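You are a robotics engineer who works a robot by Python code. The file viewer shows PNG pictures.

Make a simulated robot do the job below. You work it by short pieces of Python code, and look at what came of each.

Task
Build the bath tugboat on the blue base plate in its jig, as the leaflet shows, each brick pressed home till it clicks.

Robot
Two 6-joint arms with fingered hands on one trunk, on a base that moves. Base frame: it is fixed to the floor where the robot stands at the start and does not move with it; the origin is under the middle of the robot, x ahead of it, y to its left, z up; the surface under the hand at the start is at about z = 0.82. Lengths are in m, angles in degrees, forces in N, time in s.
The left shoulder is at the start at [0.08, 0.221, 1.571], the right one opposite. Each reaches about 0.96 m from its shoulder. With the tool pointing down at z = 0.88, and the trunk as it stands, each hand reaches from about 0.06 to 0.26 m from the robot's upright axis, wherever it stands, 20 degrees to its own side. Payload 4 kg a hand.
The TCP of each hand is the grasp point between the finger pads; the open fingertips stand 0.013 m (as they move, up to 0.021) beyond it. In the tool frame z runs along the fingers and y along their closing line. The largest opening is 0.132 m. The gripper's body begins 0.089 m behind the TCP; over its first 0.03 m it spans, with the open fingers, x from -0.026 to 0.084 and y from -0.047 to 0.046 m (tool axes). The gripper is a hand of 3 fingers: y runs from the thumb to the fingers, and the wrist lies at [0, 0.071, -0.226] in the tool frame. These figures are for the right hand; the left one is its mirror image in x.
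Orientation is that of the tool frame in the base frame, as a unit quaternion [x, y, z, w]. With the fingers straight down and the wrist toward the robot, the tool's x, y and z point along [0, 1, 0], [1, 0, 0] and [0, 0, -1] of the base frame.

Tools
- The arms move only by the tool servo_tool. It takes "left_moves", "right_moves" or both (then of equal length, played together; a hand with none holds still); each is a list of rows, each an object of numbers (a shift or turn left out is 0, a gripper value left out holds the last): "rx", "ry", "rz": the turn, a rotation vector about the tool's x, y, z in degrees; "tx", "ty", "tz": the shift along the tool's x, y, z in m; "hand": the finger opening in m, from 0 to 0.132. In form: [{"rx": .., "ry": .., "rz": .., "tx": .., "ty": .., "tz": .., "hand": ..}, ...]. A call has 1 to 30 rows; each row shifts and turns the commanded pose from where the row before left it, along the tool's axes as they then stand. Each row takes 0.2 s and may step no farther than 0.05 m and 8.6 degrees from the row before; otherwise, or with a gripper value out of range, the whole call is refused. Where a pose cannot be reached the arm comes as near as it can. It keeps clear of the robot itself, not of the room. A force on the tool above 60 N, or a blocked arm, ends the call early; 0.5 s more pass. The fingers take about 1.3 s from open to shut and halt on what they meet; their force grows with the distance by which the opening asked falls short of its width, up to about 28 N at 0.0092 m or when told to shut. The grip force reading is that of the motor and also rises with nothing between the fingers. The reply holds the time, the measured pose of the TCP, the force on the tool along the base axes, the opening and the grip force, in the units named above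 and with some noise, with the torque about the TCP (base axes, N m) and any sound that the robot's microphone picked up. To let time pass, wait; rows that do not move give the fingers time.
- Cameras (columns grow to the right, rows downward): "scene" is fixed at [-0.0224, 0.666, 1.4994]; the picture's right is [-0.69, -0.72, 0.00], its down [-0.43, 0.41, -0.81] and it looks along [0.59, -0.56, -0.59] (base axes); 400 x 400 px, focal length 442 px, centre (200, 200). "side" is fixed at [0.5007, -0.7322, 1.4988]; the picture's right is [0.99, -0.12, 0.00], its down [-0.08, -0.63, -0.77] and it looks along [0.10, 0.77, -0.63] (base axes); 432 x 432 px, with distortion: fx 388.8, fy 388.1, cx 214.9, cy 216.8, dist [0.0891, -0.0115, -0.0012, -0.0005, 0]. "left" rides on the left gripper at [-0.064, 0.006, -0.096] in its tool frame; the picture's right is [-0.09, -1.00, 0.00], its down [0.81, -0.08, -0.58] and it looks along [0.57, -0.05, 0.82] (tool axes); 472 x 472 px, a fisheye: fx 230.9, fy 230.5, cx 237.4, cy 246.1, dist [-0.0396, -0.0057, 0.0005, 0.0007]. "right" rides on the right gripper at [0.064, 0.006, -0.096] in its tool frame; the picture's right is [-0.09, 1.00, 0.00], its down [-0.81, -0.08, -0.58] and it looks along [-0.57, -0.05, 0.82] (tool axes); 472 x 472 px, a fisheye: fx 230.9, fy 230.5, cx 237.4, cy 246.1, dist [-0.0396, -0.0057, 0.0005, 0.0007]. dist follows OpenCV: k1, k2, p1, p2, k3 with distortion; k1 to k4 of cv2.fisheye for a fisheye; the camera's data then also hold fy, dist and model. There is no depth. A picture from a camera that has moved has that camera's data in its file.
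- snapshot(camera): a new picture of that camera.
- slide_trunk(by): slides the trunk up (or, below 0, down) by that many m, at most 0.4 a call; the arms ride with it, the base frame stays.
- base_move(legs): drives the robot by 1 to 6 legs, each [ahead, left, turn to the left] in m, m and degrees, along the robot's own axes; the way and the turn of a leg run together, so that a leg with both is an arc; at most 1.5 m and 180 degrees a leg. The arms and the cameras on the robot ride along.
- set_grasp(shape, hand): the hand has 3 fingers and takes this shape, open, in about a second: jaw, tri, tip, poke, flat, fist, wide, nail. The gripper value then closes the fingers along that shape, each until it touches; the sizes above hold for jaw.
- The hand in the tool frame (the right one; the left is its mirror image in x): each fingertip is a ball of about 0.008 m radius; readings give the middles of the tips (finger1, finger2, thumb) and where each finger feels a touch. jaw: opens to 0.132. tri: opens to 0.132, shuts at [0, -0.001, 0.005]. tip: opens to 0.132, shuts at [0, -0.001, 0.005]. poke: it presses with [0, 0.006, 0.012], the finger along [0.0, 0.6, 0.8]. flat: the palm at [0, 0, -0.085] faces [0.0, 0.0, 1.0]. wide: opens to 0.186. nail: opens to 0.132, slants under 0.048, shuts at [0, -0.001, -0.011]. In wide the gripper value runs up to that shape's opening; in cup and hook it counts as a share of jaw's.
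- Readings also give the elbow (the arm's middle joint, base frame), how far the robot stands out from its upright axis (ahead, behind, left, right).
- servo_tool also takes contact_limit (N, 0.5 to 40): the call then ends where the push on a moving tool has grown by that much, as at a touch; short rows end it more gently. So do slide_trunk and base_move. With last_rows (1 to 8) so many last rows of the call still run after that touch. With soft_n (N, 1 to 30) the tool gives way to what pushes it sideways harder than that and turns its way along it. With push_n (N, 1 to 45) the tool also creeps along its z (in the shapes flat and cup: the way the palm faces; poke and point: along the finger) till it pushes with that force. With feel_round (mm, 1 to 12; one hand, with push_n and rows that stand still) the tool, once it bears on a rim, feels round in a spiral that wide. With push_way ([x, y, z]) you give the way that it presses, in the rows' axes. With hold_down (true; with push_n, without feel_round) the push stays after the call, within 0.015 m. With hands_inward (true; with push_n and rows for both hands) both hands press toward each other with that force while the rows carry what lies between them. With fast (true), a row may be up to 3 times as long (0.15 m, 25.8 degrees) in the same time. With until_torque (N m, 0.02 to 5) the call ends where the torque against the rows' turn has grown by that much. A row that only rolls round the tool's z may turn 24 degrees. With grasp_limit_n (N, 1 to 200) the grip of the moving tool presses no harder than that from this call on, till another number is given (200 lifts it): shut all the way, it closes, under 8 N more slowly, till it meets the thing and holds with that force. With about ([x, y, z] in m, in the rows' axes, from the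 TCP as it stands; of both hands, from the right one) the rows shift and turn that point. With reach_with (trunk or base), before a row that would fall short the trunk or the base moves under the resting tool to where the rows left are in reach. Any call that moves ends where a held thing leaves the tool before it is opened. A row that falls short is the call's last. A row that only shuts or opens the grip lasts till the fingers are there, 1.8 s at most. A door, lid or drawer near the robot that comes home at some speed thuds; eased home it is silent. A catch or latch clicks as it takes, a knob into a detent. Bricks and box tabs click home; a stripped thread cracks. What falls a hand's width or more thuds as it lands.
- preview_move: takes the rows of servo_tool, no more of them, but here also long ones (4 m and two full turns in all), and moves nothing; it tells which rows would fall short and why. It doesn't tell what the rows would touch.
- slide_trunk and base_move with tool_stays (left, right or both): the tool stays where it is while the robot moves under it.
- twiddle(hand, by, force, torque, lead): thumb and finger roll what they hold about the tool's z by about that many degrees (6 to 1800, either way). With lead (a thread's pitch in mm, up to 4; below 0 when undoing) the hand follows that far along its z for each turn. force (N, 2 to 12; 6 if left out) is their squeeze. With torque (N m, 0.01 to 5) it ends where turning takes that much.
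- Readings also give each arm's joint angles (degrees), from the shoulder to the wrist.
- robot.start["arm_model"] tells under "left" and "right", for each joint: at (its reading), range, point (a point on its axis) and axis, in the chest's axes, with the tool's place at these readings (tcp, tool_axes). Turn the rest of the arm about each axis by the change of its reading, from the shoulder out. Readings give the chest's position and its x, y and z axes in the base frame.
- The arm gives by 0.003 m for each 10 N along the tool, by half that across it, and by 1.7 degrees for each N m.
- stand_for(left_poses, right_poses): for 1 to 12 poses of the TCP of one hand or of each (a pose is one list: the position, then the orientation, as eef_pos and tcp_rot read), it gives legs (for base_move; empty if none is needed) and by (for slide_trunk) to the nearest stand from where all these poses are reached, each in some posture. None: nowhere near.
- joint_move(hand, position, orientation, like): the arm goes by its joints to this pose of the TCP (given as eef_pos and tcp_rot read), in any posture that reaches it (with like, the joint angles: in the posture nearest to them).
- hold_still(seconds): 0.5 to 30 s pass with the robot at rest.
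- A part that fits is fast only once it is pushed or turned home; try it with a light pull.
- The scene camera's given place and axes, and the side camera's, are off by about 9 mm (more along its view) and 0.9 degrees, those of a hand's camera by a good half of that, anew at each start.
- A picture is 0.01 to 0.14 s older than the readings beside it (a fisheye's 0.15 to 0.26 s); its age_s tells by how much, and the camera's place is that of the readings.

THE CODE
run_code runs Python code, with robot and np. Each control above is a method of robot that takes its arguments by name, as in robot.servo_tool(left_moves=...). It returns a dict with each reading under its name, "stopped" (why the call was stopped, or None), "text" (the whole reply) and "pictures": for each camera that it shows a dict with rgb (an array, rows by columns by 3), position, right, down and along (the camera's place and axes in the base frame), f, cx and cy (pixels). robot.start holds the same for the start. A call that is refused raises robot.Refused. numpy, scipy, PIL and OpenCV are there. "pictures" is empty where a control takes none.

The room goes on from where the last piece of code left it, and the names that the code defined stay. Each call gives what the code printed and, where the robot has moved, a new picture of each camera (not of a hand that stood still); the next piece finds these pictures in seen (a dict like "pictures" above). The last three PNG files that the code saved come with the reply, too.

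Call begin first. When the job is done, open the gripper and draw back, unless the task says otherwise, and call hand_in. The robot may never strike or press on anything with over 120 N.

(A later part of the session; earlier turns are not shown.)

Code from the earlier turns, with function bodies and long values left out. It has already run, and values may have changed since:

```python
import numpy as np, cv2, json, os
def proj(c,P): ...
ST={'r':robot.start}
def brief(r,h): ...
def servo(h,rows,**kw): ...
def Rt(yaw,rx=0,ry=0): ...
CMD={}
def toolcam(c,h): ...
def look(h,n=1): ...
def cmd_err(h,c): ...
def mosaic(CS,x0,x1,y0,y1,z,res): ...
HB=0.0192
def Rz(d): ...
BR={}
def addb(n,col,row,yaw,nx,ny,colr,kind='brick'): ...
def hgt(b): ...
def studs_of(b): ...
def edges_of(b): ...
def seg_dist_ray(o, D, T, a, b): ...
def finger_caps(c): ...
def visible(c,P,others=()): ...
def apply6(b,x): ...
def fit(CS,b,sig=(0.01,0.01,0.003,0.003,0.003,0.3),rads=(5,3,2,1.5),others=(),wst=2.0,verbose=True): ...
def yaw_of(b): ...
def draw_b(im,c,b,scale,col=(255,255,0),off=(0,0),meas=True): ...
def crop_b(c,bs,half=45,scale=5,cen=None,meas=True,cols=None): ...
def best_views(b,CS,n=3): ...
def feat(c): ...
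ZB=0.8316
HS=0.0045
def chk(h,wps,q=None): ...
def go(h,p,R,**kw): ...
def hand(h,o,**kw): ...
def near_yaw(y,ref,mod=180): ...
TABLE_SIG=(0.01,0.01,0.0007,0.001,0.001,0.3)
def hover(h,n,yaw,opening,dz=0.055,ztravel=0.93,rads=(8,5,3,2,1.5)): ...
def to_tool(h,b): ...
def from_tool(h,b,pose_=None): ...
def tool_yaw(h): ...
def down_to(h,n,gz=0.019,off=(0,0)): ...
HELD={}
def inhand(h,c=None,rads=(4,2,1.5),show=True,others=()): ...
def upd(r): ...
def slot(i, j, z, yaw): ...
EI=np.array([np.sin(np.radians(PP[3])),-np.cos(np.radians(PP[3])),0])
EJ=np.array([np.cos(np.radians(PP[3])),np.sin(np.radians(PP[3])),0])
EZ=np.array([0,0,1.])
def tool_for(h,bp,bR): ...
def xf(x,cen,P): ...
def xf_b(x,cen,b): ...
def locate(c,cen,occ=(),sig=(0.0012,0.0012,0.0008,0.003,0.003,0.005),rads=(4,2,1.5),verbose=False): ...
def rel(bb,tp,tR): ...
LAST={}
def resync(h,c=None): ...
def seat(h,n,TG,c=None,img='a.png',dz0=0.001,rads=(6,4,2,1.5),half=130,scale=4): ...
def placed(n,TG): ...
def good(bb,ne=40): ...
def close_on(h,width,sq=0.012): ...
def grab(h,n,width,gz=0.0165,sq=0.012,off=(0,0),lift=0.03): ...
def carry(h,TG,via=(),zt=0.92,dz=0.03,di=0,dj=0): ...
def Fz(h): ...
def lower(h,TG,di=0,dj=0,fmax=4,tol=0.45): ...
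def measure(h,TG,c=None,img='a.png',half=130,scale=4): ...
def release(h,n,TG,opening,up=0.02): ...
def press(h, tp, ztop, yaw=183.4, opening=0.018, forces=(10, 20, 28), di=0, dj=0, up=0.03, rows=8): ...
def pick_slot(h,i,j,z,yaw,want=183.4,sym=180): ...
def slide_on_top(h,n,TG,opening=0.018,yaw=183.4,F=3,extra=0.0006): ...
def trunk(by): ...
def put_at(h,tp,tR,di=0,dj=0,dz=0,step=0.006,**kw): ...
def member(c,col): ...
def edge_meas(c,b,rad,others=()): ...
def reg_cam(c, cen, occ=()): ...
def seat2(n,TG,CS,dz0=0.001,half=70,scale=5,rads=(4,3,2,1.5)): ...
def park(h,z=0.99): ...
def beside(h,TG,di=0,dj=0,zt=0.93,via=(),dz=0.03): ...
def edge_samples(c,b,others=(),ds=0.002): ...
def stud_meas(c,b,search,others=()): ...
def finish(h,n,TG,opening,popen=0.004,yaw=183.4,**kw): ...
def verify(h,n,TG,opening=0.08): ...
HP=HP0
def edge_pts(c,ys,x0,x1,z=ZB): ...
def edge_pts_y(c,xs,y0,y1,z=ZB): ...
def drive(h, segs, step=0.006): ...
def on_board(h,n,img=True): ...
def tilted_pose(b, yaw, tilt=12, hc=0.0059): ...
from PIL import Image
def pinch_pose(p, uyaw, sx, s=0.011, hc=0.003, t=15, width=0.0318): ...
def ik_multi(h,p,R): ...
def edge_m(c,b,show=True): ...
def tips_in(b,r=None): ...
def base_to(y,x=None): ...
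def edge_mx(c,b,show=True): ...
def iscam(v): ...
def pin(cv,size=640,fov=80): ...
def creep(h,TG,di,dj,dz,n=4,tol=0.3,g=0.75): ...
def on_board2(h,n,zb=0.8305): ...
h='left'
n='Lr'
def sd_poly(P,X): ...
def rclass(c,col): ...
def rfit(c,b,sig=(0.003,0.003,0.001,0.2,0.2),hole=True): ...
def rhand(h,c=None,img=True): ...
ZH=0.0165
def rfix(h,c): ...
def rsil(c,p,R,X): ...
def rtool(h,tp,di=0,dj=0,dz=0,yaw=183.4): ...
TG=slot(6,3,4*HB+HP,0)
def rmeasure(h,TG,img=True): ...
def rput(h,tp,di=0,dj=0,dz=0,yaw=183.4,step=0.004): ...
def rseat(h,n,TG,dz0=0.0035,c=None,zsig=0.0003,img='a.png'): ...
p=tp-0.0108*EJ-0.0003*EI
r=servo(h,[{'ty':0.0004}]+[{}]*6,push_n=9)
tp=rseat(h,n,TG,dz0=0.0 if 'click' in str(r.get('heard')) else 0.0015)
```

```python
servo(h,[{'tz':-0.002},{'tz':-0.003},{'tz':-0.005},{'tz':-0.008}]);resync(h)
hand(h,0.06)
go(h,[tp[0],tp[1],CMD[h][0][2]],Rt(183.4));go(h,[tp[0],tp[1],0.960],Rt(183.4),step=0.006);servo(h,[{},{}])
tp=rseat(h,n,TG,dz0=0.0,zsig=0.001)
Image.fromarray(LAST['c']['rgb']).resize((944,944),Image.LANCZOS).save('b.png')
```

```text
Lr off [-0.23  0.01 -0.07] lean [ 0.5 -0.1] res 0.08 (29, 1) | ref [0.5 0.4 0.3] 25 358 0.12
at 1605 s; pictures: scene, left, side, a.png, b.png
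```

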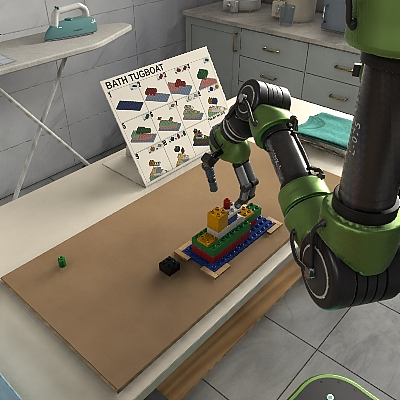

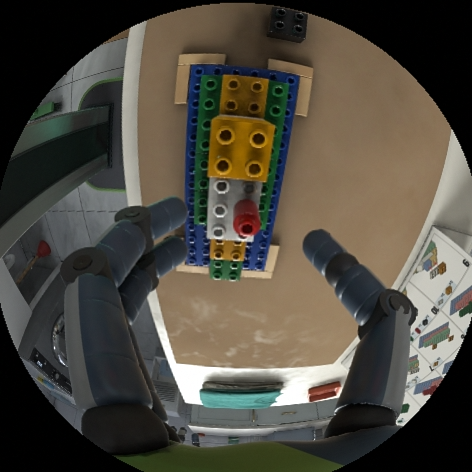

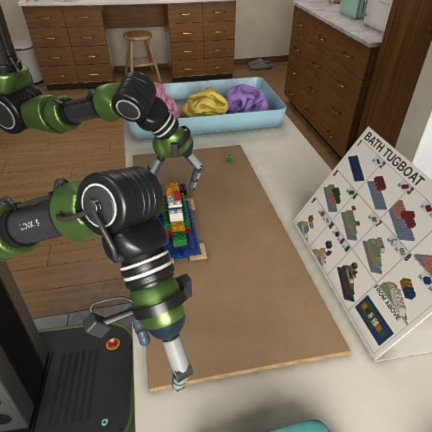

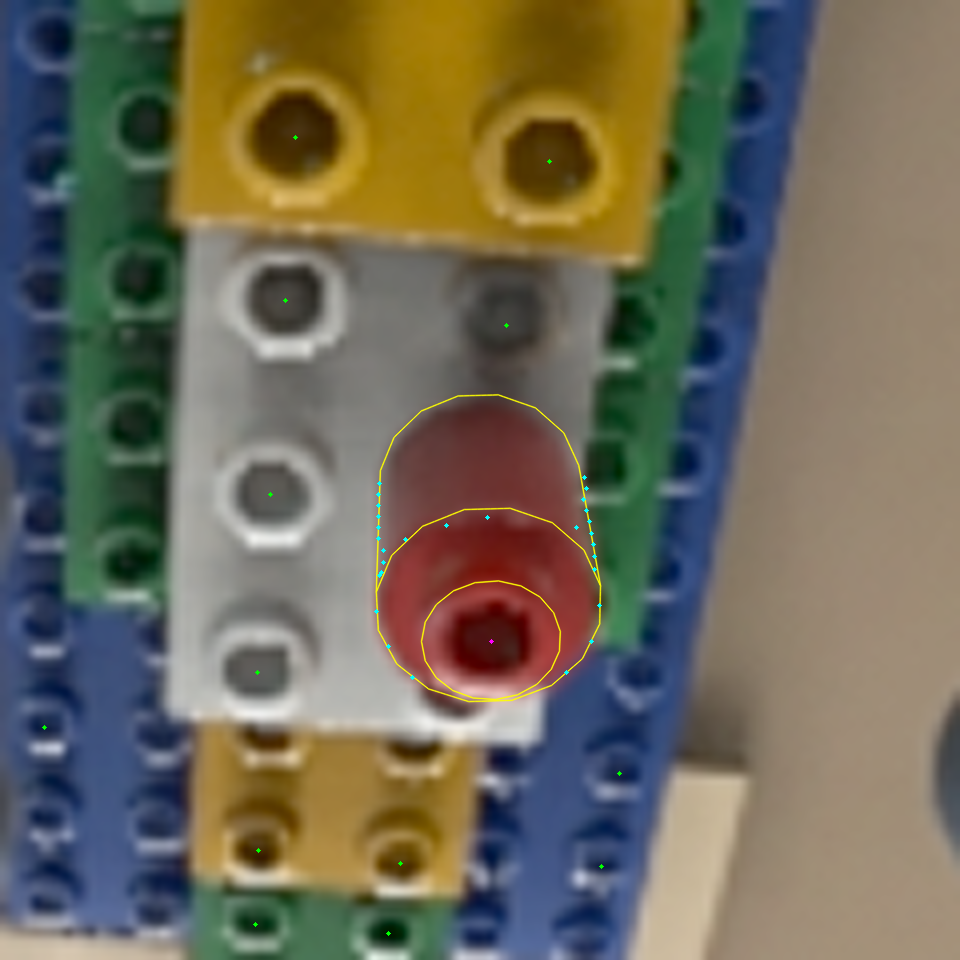

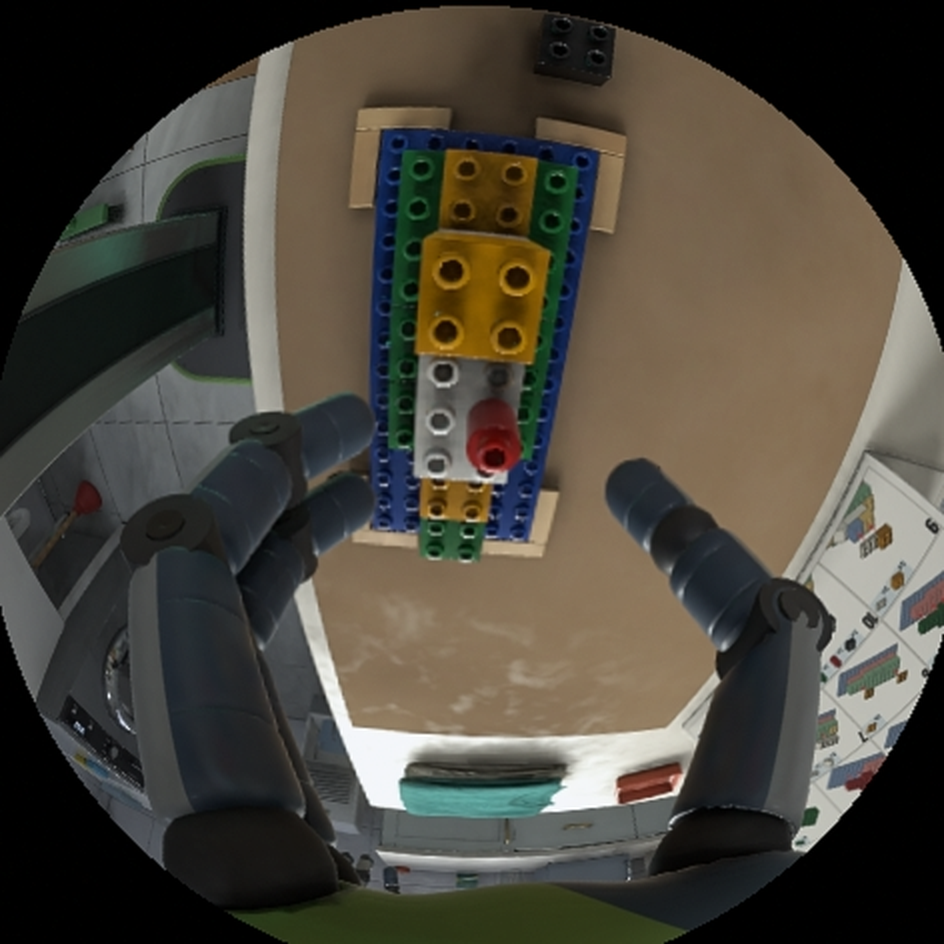

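```python
placed(n,TG)
p,R=CMD[h];go(h,[p[0],p[1],0.99],R,step=0.015)
print('red in hand',np.round(HELD[h]['p']*1000,1),np.round(HELD[h]['R'],3))
g=BR['Lg'];print(g['p'],g['col'],g['kind'],ZB)
TGg=slot(6,2,4*HB+HP,0)
for nm,pp,RR in [('pick',[g['p'][0],g['p'][1],ZB+0.018],Rt(235)),('pickhi',[g['p'][0],g['p'][1],0.97],Rt(235)),('put',rtool(h,TGg[0],0,0,0.003,248.9)[0],rtool(h,TGg[0],0,0,0.003,248.9)[1]),('puthi',rtool(h,TGg[0],0,0,0.045,248.9)[0],rtool(h,TGg[0],0,0,0.003,248.9)[1])]:
    print(nm,np.round(pp,3),ik_multi(h,np.array(pp),RR))
```

```text
red in hand [ 0.9  3.6 16.5] [[ 0.999  0.003  0.046]
 [-0.003 -0.993  0.115]
 [ 0.046 -0.115 -0.992]]
[0.6876 0.3855 0.8316] g round 0.8316
pick [0.688 0.385 0.85 ] [array([  12.,   19.,    0.,   67.,  -31.,  -58., -127.])]
pickhi [0.688 0.385 0.97 ] [array([  12.,   18.,    0.,   87.,  -27.,  -76., -138.])]
put [0.49  0.073 0.94 ] [array([ -32.,   -4.,    0.,  111.,  -35., -108.,  -89.]), array([-32.,  -4.,   0., 111., 145., 108.,  91.])]
puthi [0.49  0.073 0.982] [array([ -32.,   -2.,    0.,  117.,  -37., -114.,  -94.]), array([-32.,  -2.,   0., 117., 143., 114.,  86.])]
at 1606 s; pictures: scene, left, side
```

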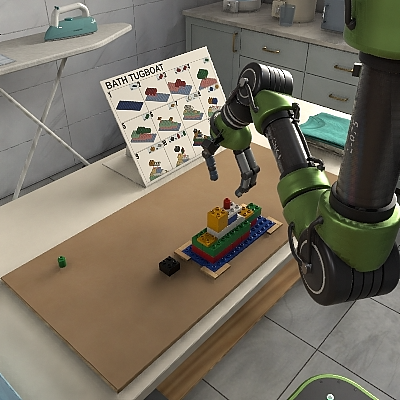

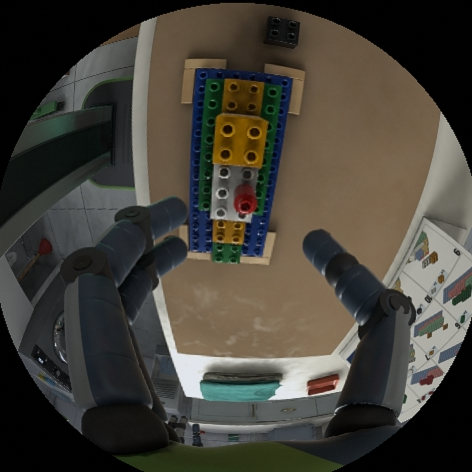

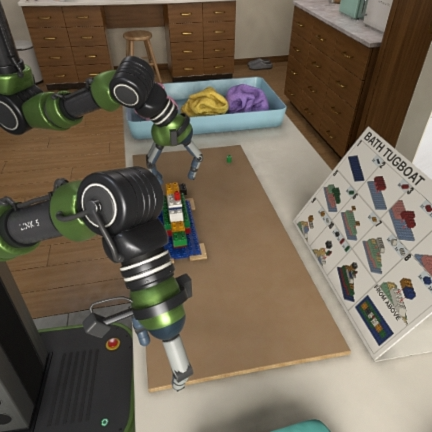

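```python
trunk(0.08)
for nm,pp,RR in [('pick',[g['p'][0],g['p'][1],ZB+0.018],Rt(235)),('pickhi',[g['p'][0],g['p'][1],0.97],Rt(235)),('put',rtool(h,TGg[0],0,0,0.003,248.9)[0],rtool(h,TGg[0],0,0,0.003,248.9)[1]),('puthi',rtool(h,TGg[0],0,0,0.06,248.9)[0],rtool(h,TGg[0],0,0,0.003,248.9)[1]),('puthi0',rtool(h,TGg[0],0,0,0.06,248.9)[0],Rt(248.9))]:
    print(nm,np.round(pp,3),ik_multi(h,np.array(pp),RR))
print(CMD[h][0])
```

```text
[0.0909, -0.002, 1.5621]
pick [0.688 0.385 0.85 ] [array([  13.,   24.,    0.,   44.,  -39.,  -44., -115.])]
pickhi [0.688 0.385 0.97 ] [array([  13.,   18.,    0.,   75.,  -29.,  -64., -132.])]
put [0.49  0.073 0.94 ] [array([-32.,  -5.,   0.,  99., -33., -97., -82.]), array([-32.,  -5.,   0.,  99., 147.,  97.,  98.])]
puthi [0.49  0.073 0.997] [array([ -32.,   -4.,    0.,  108.,  -34., -105.,  -87.]), array([-32.,  -4.,   0., 108., 146., 105.,  93.])]
puthi0 [0.49  0.073 0.997] [array([ -36.,   -2.,    0.,  104.,  -41., -109.,  -87.]), array([-36.,  -2.,   0., 104., 139., 109.,  93.])]
[0.5075 0.0684 1.0692]
at 1608 s; pictures: scene, right, left, side
```

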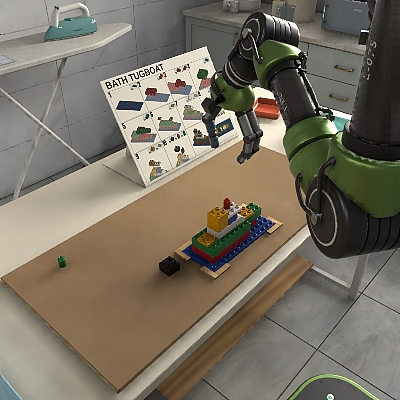

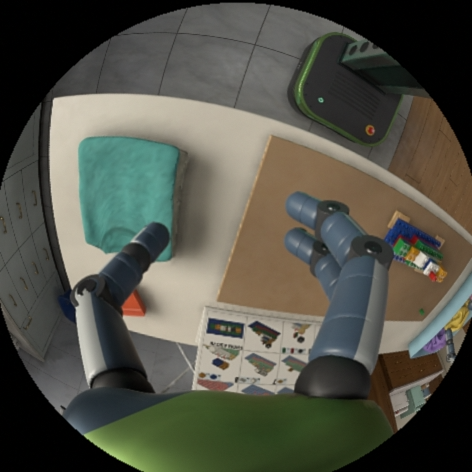

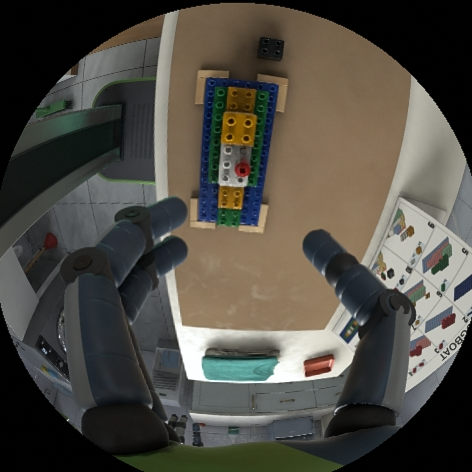

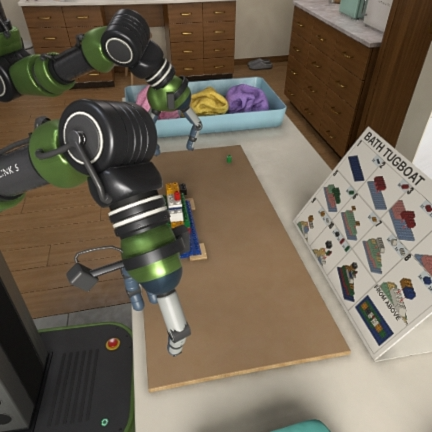

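```python
n='Lg';TG=TGg
go(h,[0.60,0.25,1.03],Rt(215))
c=hover(h,n,235,0.040,dz=0.05,ztravel=0.97)
print(BR[n]['p'])
```

```text
cmd err (array([-0.8,  1.9,  2.5]), array([ 0.32, -0.39,  0.15]))
Lg [0.6869 0.384  0.8314] yaw 59.4 up [-0.  0.] res 0.20 (36, 1)
[0.6869 0.384  0.8314]
at 1614 s; pictures: scene, left, side, a.png
```

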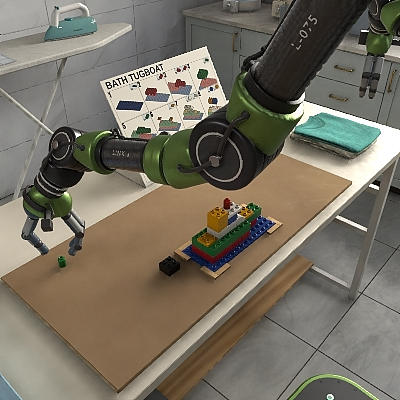

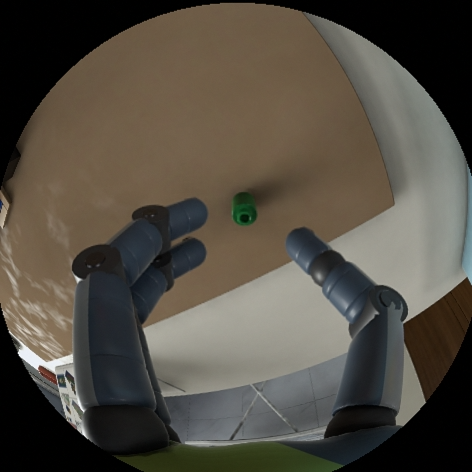

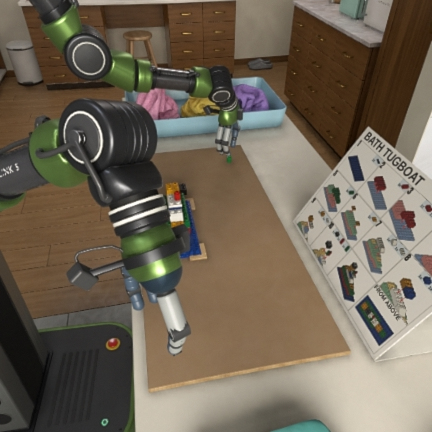

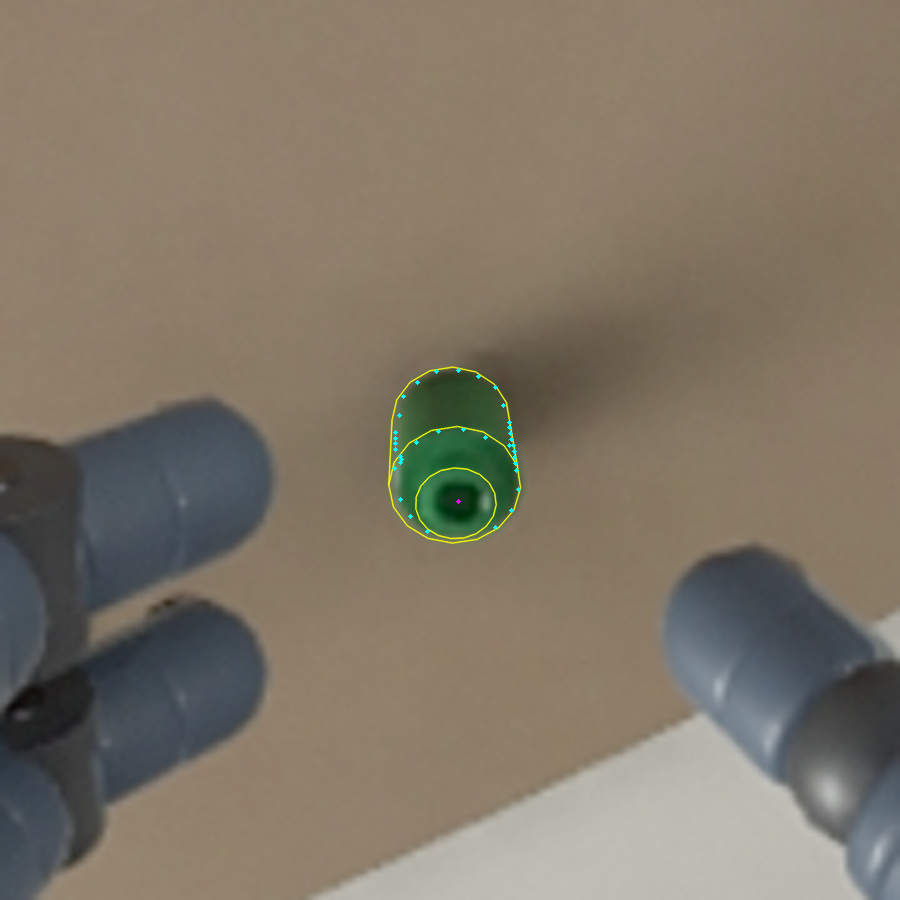

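```python
resync(h);c=look(h,2);print(cmd_err(h,c),CMD[h][0])
b0=dict(BR[n]);b0['p']=np.array([b0['p'][0],b0['p'][1],ZB]);BR[n]=fit([c],b0,TABLE_SIG,rads=(6,4,2,1.5))
hand(h,0.024)
c=down_to(h,n,0.0208,off=(0,-0.0019));print(cmd_err(h,c))
print(tips_in(dict(p=BR[n]['p'],R=Rt(235)@np.diag([-1,1,-1]))))
Image.fromarray(crop_b(c,[BR[n]],60,8)).save('a.png')
```

```text
(array([ 0.5,  0.4, -0.4]), array([ 0.03, -0.03,  0.03])) [0.6863 0.3869 0.8846]
Lg [0.687  0.3851 0.8314] yaw 62.2 up [-0.  0.] res 0.15 (37, 1)
t=1619.2 left p=[0.6909 0.3863 0.8528] yaw=-124.9 z=[-0.0006 -0.0019 -1.    ] F=[0.0, 0.1, -0.6] T=[-0.01, 0.01, -0.01] open=0.0252 g=0.1 stop=None
Lg [0.6859 0.3849 0.8312] yaw 54.5 up [-0.  0.] res 0.12 (35, 1)
in tool mm [-0.8039  2.6309 20.9764]
(array([ 2.4,  0.4, -0.9]), array([-0.03,  0.05,  0.07]))
[[ 11.4  17.4  16.2]
 [-12.8  17.2  16. ]
 [ -0.8 -23.6  17.1]]
at 1620 s; pictures: scene, left, side, a.png
```

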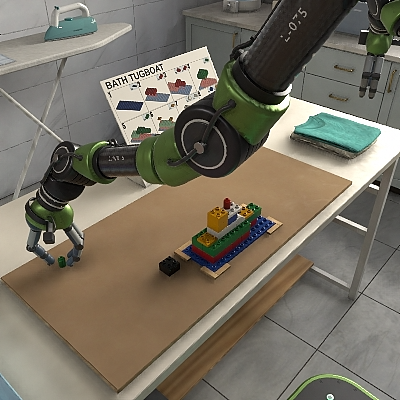

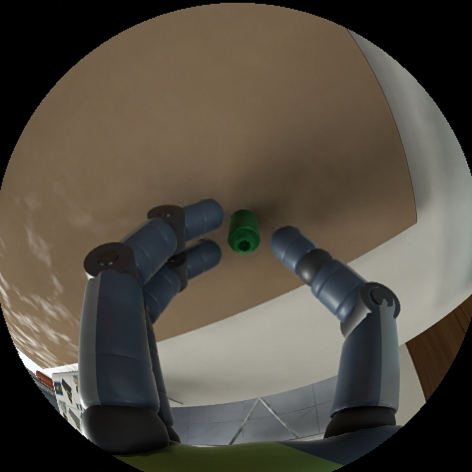

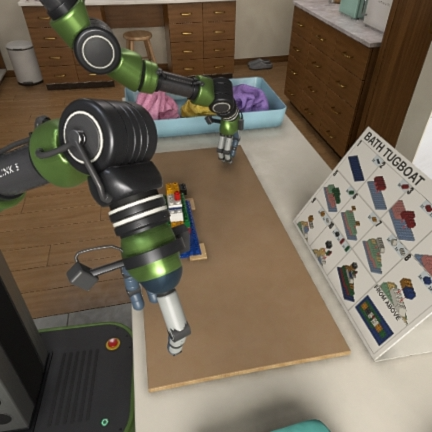

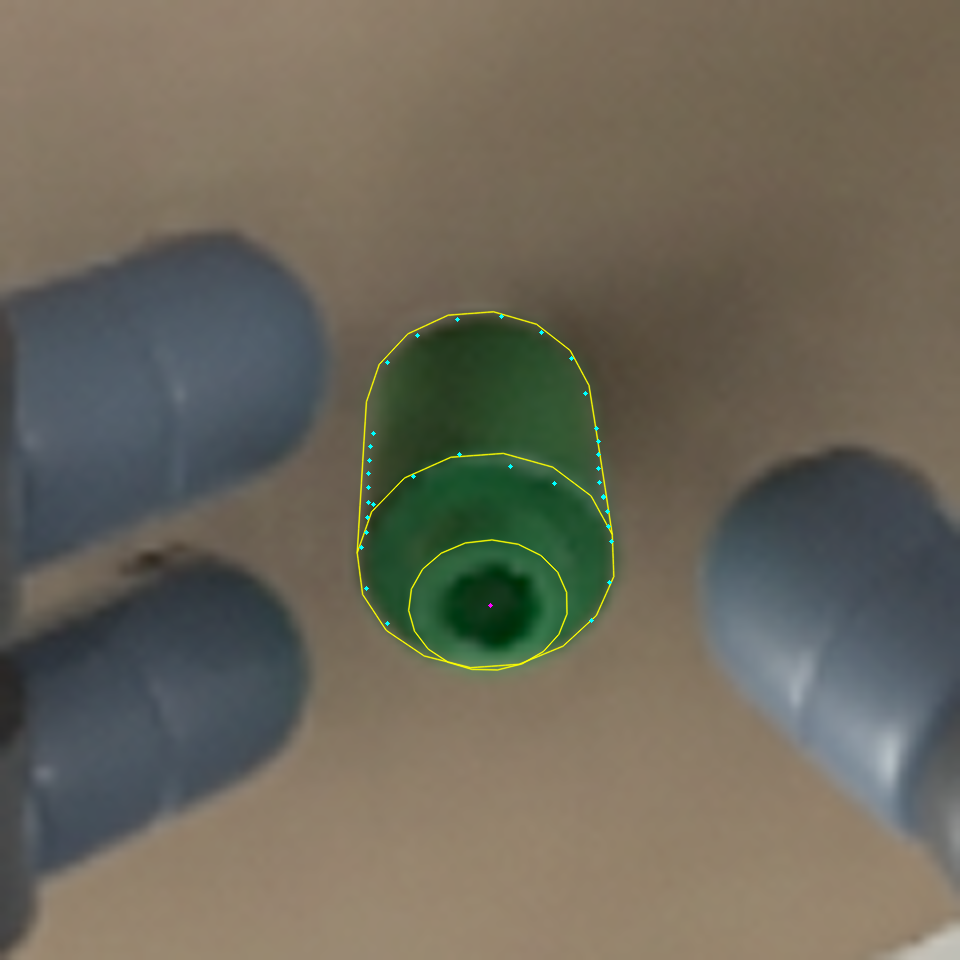

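```python
p,R=CMD[h];go(h,p+R@[-0.0008,0,0.0012],R);servo(h,[{},{}])
c=look(h,2);b0=dict(BR[n]);BR[n]=fit([c],b0,TABLE_SIG,rads=(4,2,1.5));t=to_tool(h,BR[n]);print(t['p']*1000,cmd_err(h,c))
HELD[h]=t;t0=dict(t)
for o in (0.015,0.011):
    r=hand(h,o);servo(h,[{}]);print(o,ST['r'][h+'_opening'],ST['r'][h+'_grip_force'],np.round(np.array(ST['r'][h+'_fingertips'])*1000,1).tolist())
c,bb=rhand(h)
```

```text
Lg [0.6871 0.3849 0.8313] yaw 60.9 up [-0.  0.] res 0.11 (37, 1)
[ 0.9668  2.0041 19.7553] (array([ 2.1, -0. , -0.9]), array([-0.02,  0.07,  0.06]))
0.015 0.0155 0.0 [[-12.1, 16.0, 5.1], [11.3, 15.5, 4.7], [0.2, -16.7, 3.3]]
0.011 0.0085 1.8 [[-12.6, 10.8, 4.6], [11.6, 9.7, 5.3], [-0.5, -11.4, 3.4]]
in hand [-2.8  5.9 11.9] up [-4.9 -2.6] res 0.44 (351, 1) g 0.9
at 1627 s; pictures: scene, left, side, a.png
```

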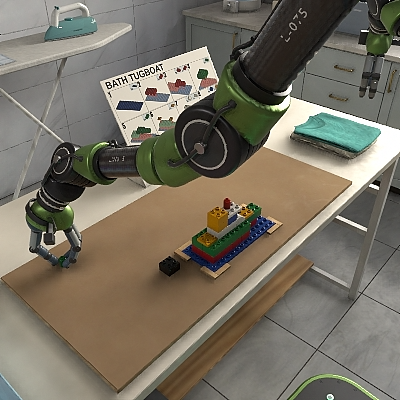

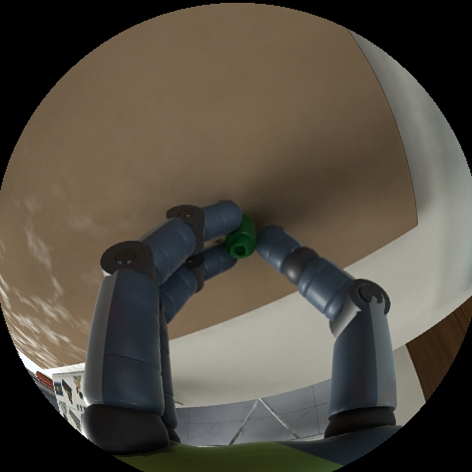

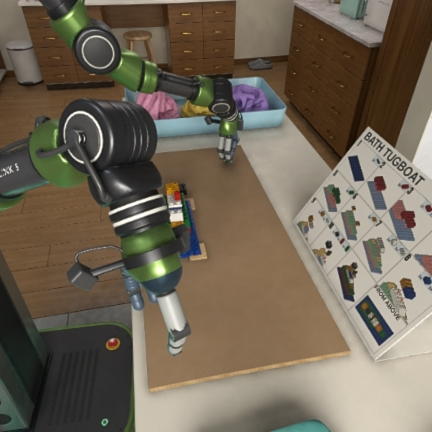

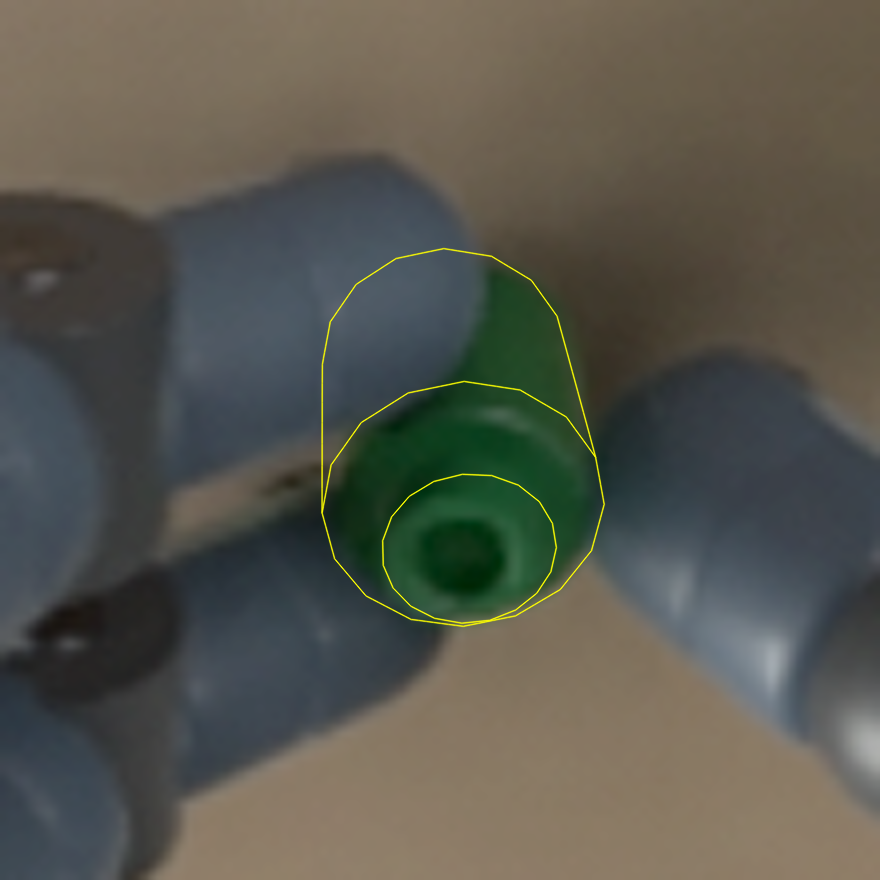

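```python
own,fing=rclass(c,'g')
b_before=from_tool(h,t0,c['cmd']);cen=proj(c,b_before['p']+[0,0,0.011])[0]
im=crop_b(c,[b_before],45,8,meas=False,cen=cen)
u0,v0=np.round(cen).astype(int)-45
m=np.dstack([fing*255.,np.clip(own,0,1)*255,0*own])[v0:v0+90,u0:u0+90].astype(np.uint8)
m=np.array(Image.fromarray(m).resize((720,720),Image.NEAREST))
Image.fromarray(np.hstack([im,m])).save('a.png')
sub=c['rgb'][v0:v0+90,u0:u0+90].astype(int)
for nm,(y,x) in dict(body=(30,54),top=(48,42),fing=(25,25),thumb=(50,72),board=(80,55),shadow=(20,65)).items(): print(nm,sub[y-1:y+2,x-1:x+2].reshape(-1,3).mean(0))
```

```text
body [29.3333 32.4444 18.8889]
top [ 7.1111 40.7778 16.3333]
fing [48.6667 58.5556 69.    ]
thumb [29.6667 35.6667 42.1111]
board [101.8889  85.3333  65.2222]
shadow [47.1111 40.     29.1111]
at 1627 s; pictures: a.png
```

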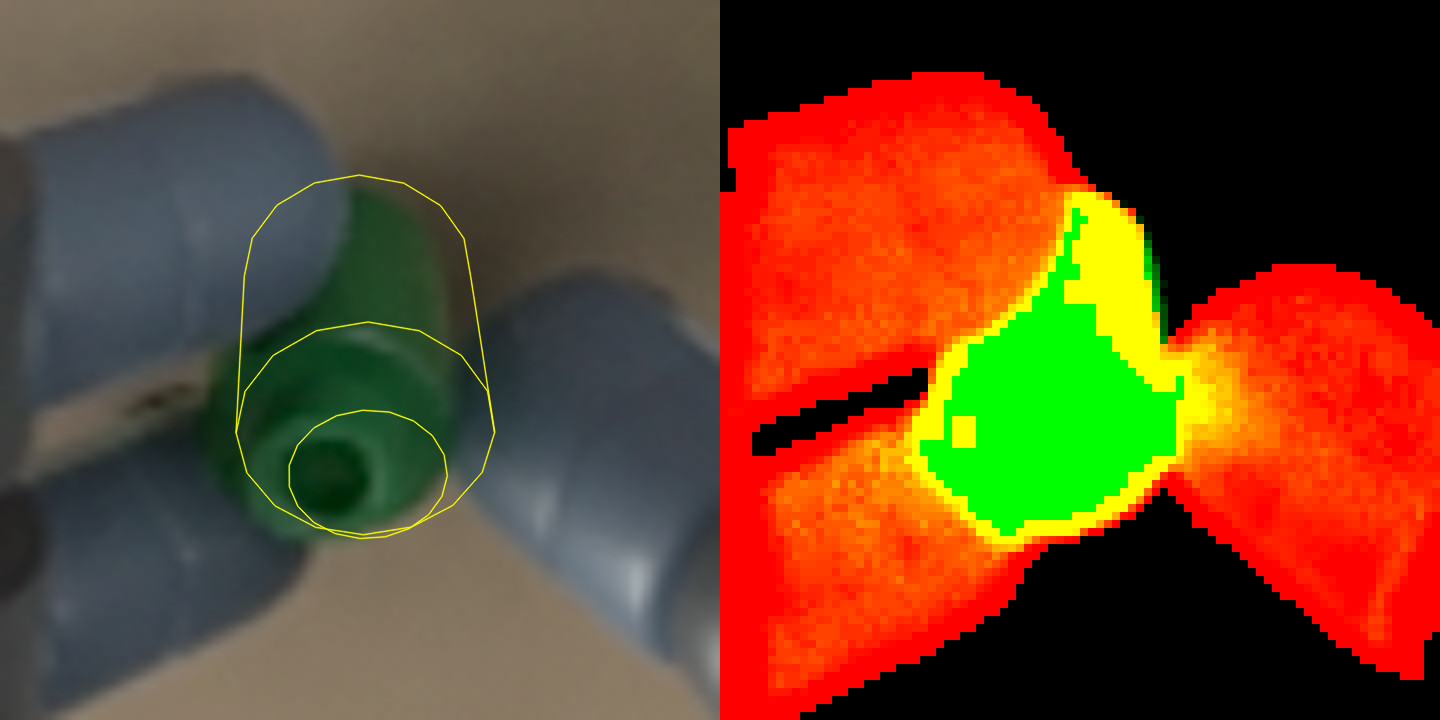

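```python
_rclass_r=rclass
def rclass(c,col):
    if col=='r': return _rclass_r(c,col)
    I=c['rgb'].astype(float)+4;Rr,G,B=I[...,0],I[...,1],I[...,2]
    s=np.log(G/np.maximum(Rr,B));own=np.clip((s+0.08)/0.44,0,1)
    fing=((B>Rr*1.04)&(B>G*0.98))|((np.abs(np.log(Rr/B))<0.12)&(np.abs(np.log(G/Rr))<0.12)&(I.mean(-1)<75))
    return own,cv2.dilate(fing.astype(np.uint8),np.ones((3,3),np.uint8))>0
HELD[h]=dict(t0);HELD[h]['p']=t0['p']+[0,0.002,0]
def rh2(h,zh,c=None,n=3,img=True):
    global ZH
    ZH=zh;c=c or look(h,n);rfix(h,c)
    bb=rfit(c,from_tool(h,HELD[h],c['cmd']),sig=(0.003,0.003,0.00005,0.2,0.2));HELD[h]=t=to_tool(h,bb)
    print('in hand',np.round(t['p']*1000,2),'top',np.round((t['p']+t['R']@[0,0,HB+HS])*1000,2),'up',np.round(np.degrees(t['R'][:2,2]),1),'res %.2f'%bb['res'],bb['nm'],'g',ST['r'][h+'_grip_force'])
    if img: Image.fromarray(crop_b(c,[bb],45,10,meas=False,cen=proj(c,bb['p']+bb['R']@[0,0,0.011])[0])).save('a.png')
    return c,bb
c,bb=rh2(h,0.0197,c)
for o in (0.0075,0.004):
    r=hand(h,o);servo(h,[{}]);print(o,ST['r'][h+'_opening'],ST['r'][h+'_grip_force'],np.round(np.array(ST['r'][h+'_fingertips'])*1000,1).tolist(),ST['r'][h+'_force'])
    c,bb=rh2(h,0.0195)
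```

```text
in hand [ 1.72  3.86 19.69] top [ 1.17  4.52 -4.  ] up [-1.3  1.6] res 0.18 (366, 1) g 0.9
0.0075 0.0091 4.0 [[-12.1, 10.1, 5.4], [11.5, 10.2, 5.7], [-0.5, -11.6, 2.2]] [0.2, -0.2, 0.7]
in hand [ 2.21  3.31 19.48] top [ 2.19  4.77 -4.17] up [-0.1  3.5] res 0.23 (333, 1) g 4.6
0.004 0.006 7.6 [[-12.2, 9.3, 4.5], [11.5, 10.2, 5.7], [0.1, -10.3, 3.2]] [-0.3, 0.8, 1.4]
in hand [ 0.99  3.82 19.37] top [ 3.24  6.68 -4.05] up [5.4 6.9] res 0.12 (256, 1) g 9.3
at 1633 s; pictures: scene, side, a.png
```

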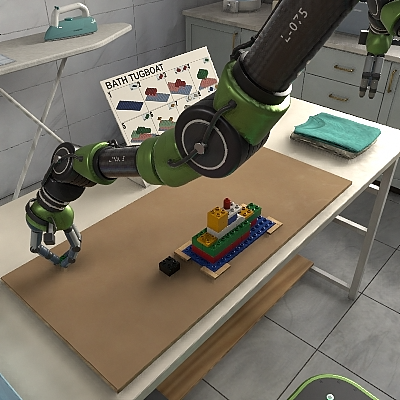

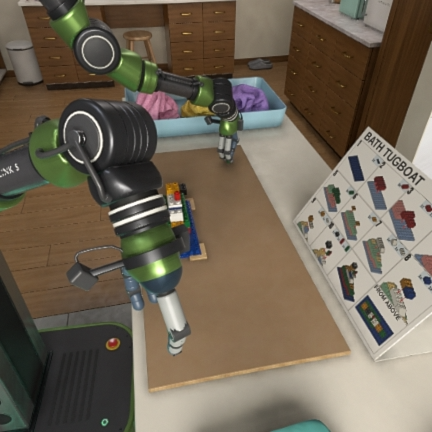

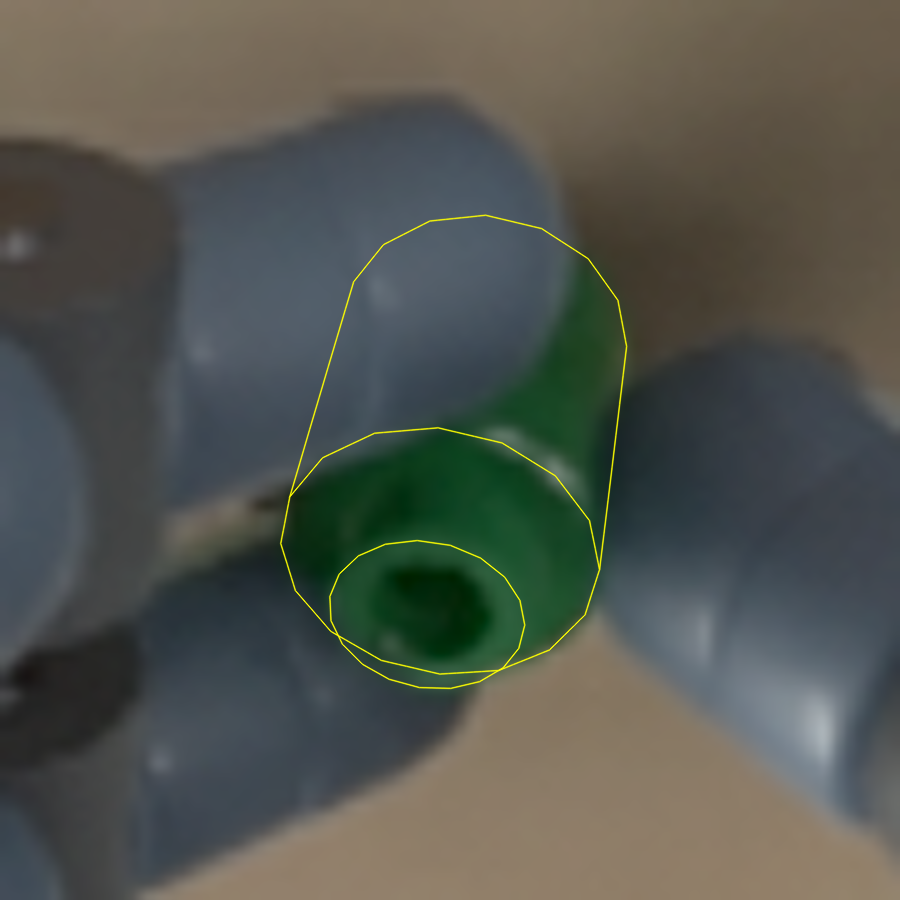

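```python
for o in (0.0075,0.011,0.015,0.022):
    hand(h,o)
servo(h,[{},{}])
c=look(h,3);b0=dict(BR[n]);b0['p']=b0['p']+CMD[h][1]@[0.001,0.0015,0];BR[n]=fit([c],b0,TABLE_SIG,rads=(6,4,2,1.5));t0=to_tool(h,BR[n]);print(t0['p']*1000,cmd_err(h,c))
HELD[h]=dict(t0);c_free=c
c,bb=rh2(h,t0['p'][2],c)
print(np.round(np.array(ST['r'][h+'_fingertips'])*1000,1).tolist())
```

```text
Lg [0.6868 0.3823 0.8313] yaw 60.3 up [-0.  0.] res 0.10 (32, 1)
[ 2.2411  4.3085 19.764 ] (array([ 2.1, -0. , -0.9]), array([-0.02,  0.07,  0.06]))
in hand [ 2.87  3.92 19.76] top [ 2.08  4.5  -3.92] up [-1.9  1.4] res 0.17 (602, 1) g 0.1
[[-11.9, 19.0, 4.7], [13.0, 19.1, 4.8], [0.8, -20.1, 4.2]]
at 1638 s; pictures: scene, left, side, a.png
```

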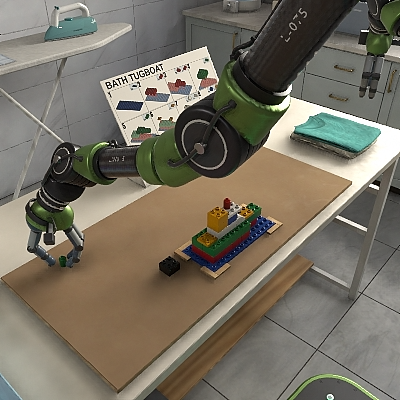

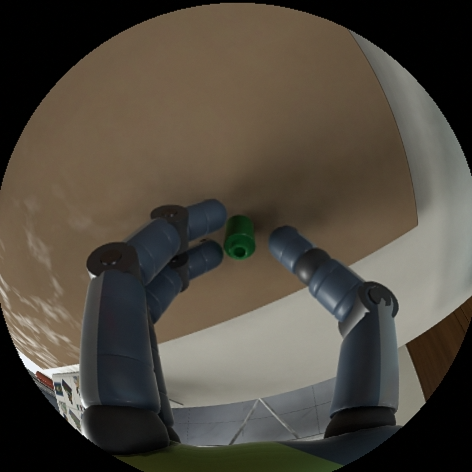

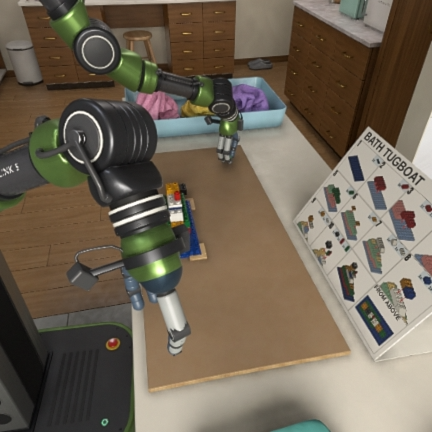

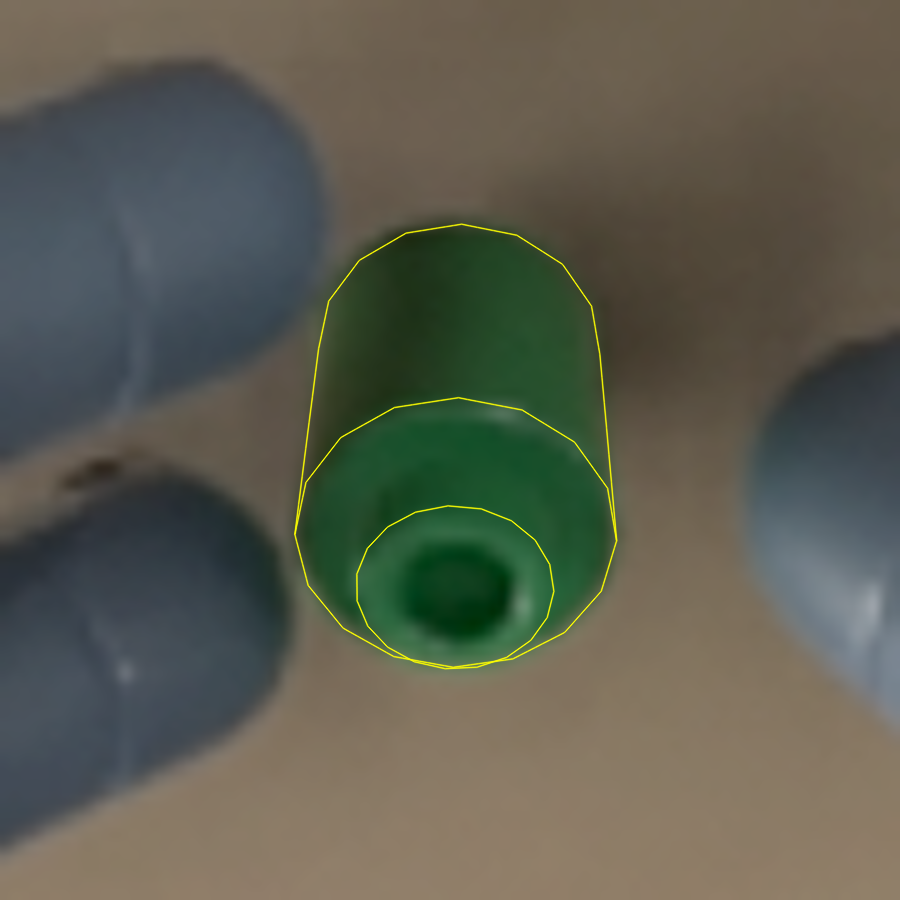

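```python
p,R=CMD[h];go(h,p+R@[0.0008,0.0,0.0],R);servo(h,[{},{}])
c=look(h,3);BR[n]=fit([c],BR[n],TABLE_SIG,rads=(4,2,1.5));t0=to_tool(h,BR[n]);print(t0['p']*1000,cmd_err(h,c));HELD[h]=dict(t0)
for o in (0.015,0.0105):
    r=hand(h,o);servo(h,[{},{}]);print(o,ST['r'][h+'_opening'],ST['r'][h+'_grip_force'],np.round(np.array(ST['r'][h+'_fingertips'])*1000,1).tolist(),ST['r'][h+'_force'])
c,bb=rh2(h,t0['p'][2])
print({k:v for k,v in ST['r'].items() if 'touch' in k})
```

```text
Lg [0.6873 0.3822 0.8309] yaw 74.2 up [-0.  0.] res 0.16 (31, 1)
[ 1.877   4.0499 20.1122] (array([ 1.7, -0.7,  0.2]), array([-0.05,  0.02, -0.  ]))
0.015 0.014 0.0 [[-12.0, 15.5, 5.0], [11.9, 16.5, 4.8], [0.4, -16.6, 4.9]] [-0.3, -0.7, 0.5]
0.0105 0.0091 2.6 [[-12.5, 12.2, 4.6], [12.2, 12.0, 5.0], [0.1, -10.7, 3.5]] [-0.1, -0.9, 0.4]
in hand [ 1.78  6.35 20.11] top [ 1.79  6.26 -3.59] up [ 0.  -0.2] res 0.12 (346, 1) g 0.0
{}
at 1645 s; pictures: scene, left, side, a.png
```

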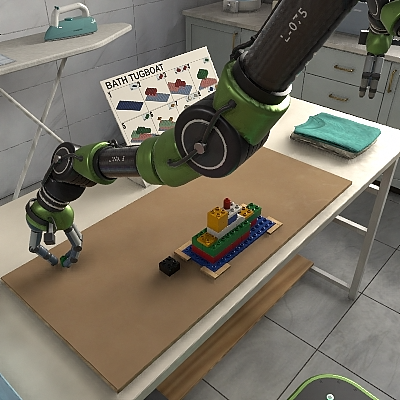

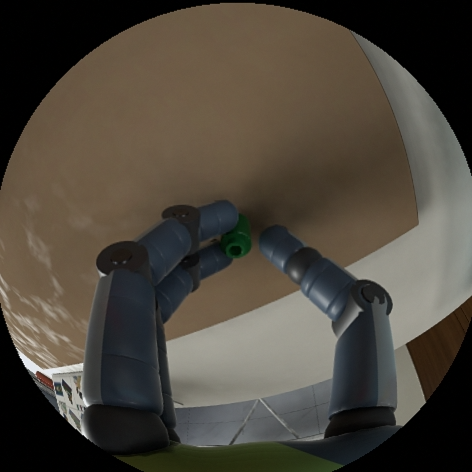

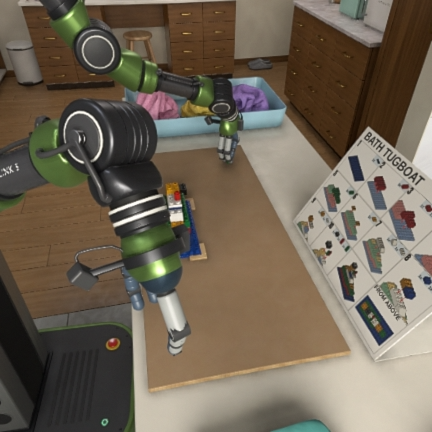

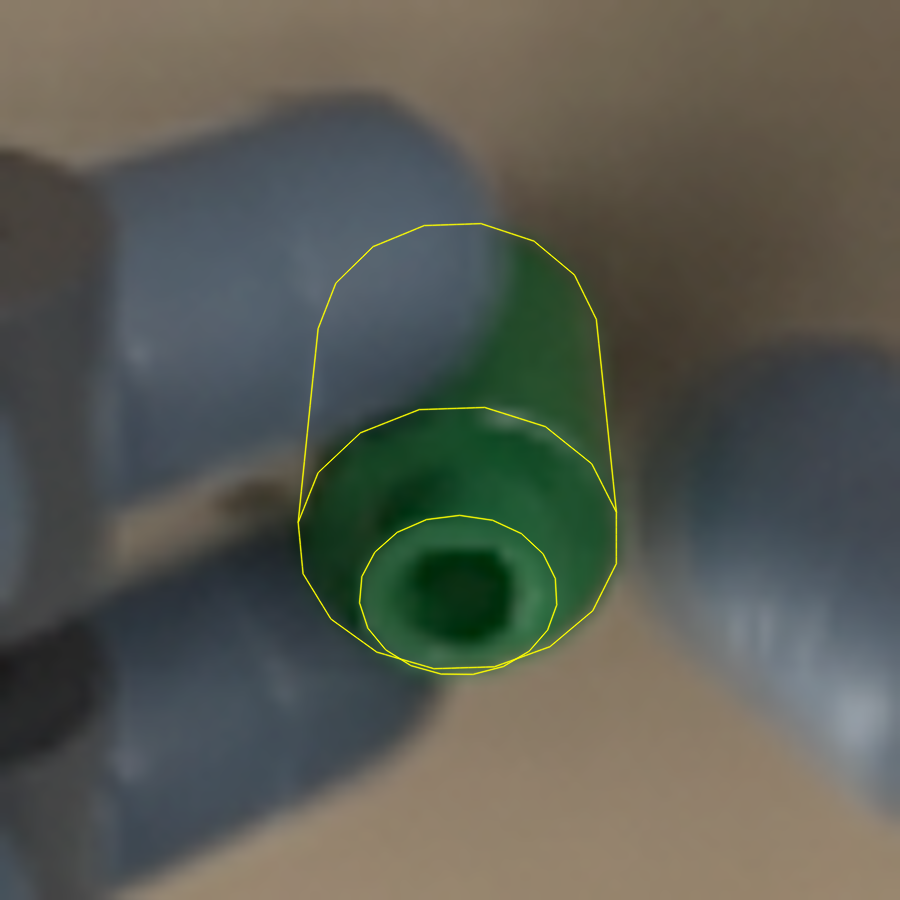

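```python
r=hand(h,0.007);servo(h,[{},{}])
for k in range(5):
    servo(h,[{}]);r=ST['r'];print(r[h+'_opening'],r[h+'_grip_force'],np.round(np.array(r[h+'_fingertips'])*1000,1).tolist(),r[h+'_force'])
    c,bb=rh2(h,0.0198,n=1)
print([l for l in r['text'].split('\n') if l.startswith('left')])
```

```text
0.0055 1.2 [[-11.7, 9.6, 4.4], [12.2, 9.1, 5.8], [-0.1, -11.6, 4.4]] [0.3, -0.4, 0.6]
in hand [ 1.05  4.35 19.78] top [ 1.49  5.28 -3.89] up [1.1 2.2] res 0.22 (327, 1) g 0.7
0.0051 0.5 [[-11.7, 9.6, 4.4], [12.0, 9.8, 4.8], [0.1, -11.4, 3.7]] [0.0, -0.3, -0.1]
in hand [ 1.2   4.47 19.8 ] top [ 1.18  5.13 -3.89] up [-0.   1.6] res 0.24 (338, 1) g 0.1
0.0045 0.4 [[-11.4, 10.2, 6.0], [12.0, 9.8, 4.8], [0.1, -11.4, 3.7]] [0.2, 0.3, -1.1]
in hand [ 0.98  4.39 19.8 ] top [ 1.21  5.09 -3.89] up [0.5 1.7] res 0.24 (347, 1) g 0.5
0.0045 0.7 [[-11.4, 10.2, 6.0], [12.0, 9.8, 4.8], [0.1, -11.4, 3.7]] [-0.3, -0.3, 0.4]
in hand [ 0.94  4.47 19.8 ] top [ 1.19  5.08 -3.89] up [0.6 1.5] res 0.23 (338, 1) g 0.9
0.0042 0.0 [[-11.4, 10.2, 6.0], [12.0, 9.8, 4.8], [0.1, -11.4, 3.7]] [-0.4, 0.4, -1.3]
in hand [ 0.93  4.41 19.79] top [ 1.31  5.12 -3.89] up [0.9 1.7] res 0.24 (335, 1) g 0.8
['left_eef_pos: [0.6897, 0.386, 0.85]', 'left_tcp_rot: [0.954, -0.3, -0.001, 0.001]', 'left_force: [-0.4, 0.4, -1.3]', 'left_mean force: [-0.28, 0.18, -0.14]', 'left_torque: [0.0, 0.03, 0.03]', 'left_opening: 0.0042', 'left_grip_force: 0.0', 'left_shape: jaw', 'left_fingertips: [[-0.0114, 0.0102, 0.006], [0.012, 0.0098, 0.0048], [0.0001, -0.0114, 0.0037]]', 'left_touch: [[-0.0062, 0.0082, 0.0055], [0.0069, 0.0074, 0.008], [0.0004, -0.0037, 0.005]]', 'left_joint angles: [12.6, 23.2, 0.0, 46.4, -38.0, -44.7, -115.9]', 'left_elbow: [0.3479, 0.2581, 1.2302]', "left joints allow a turn about the tool's z of: [30.0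, -40.0]"]
at 1652 s; pictures: scene, left, side, a.png
```

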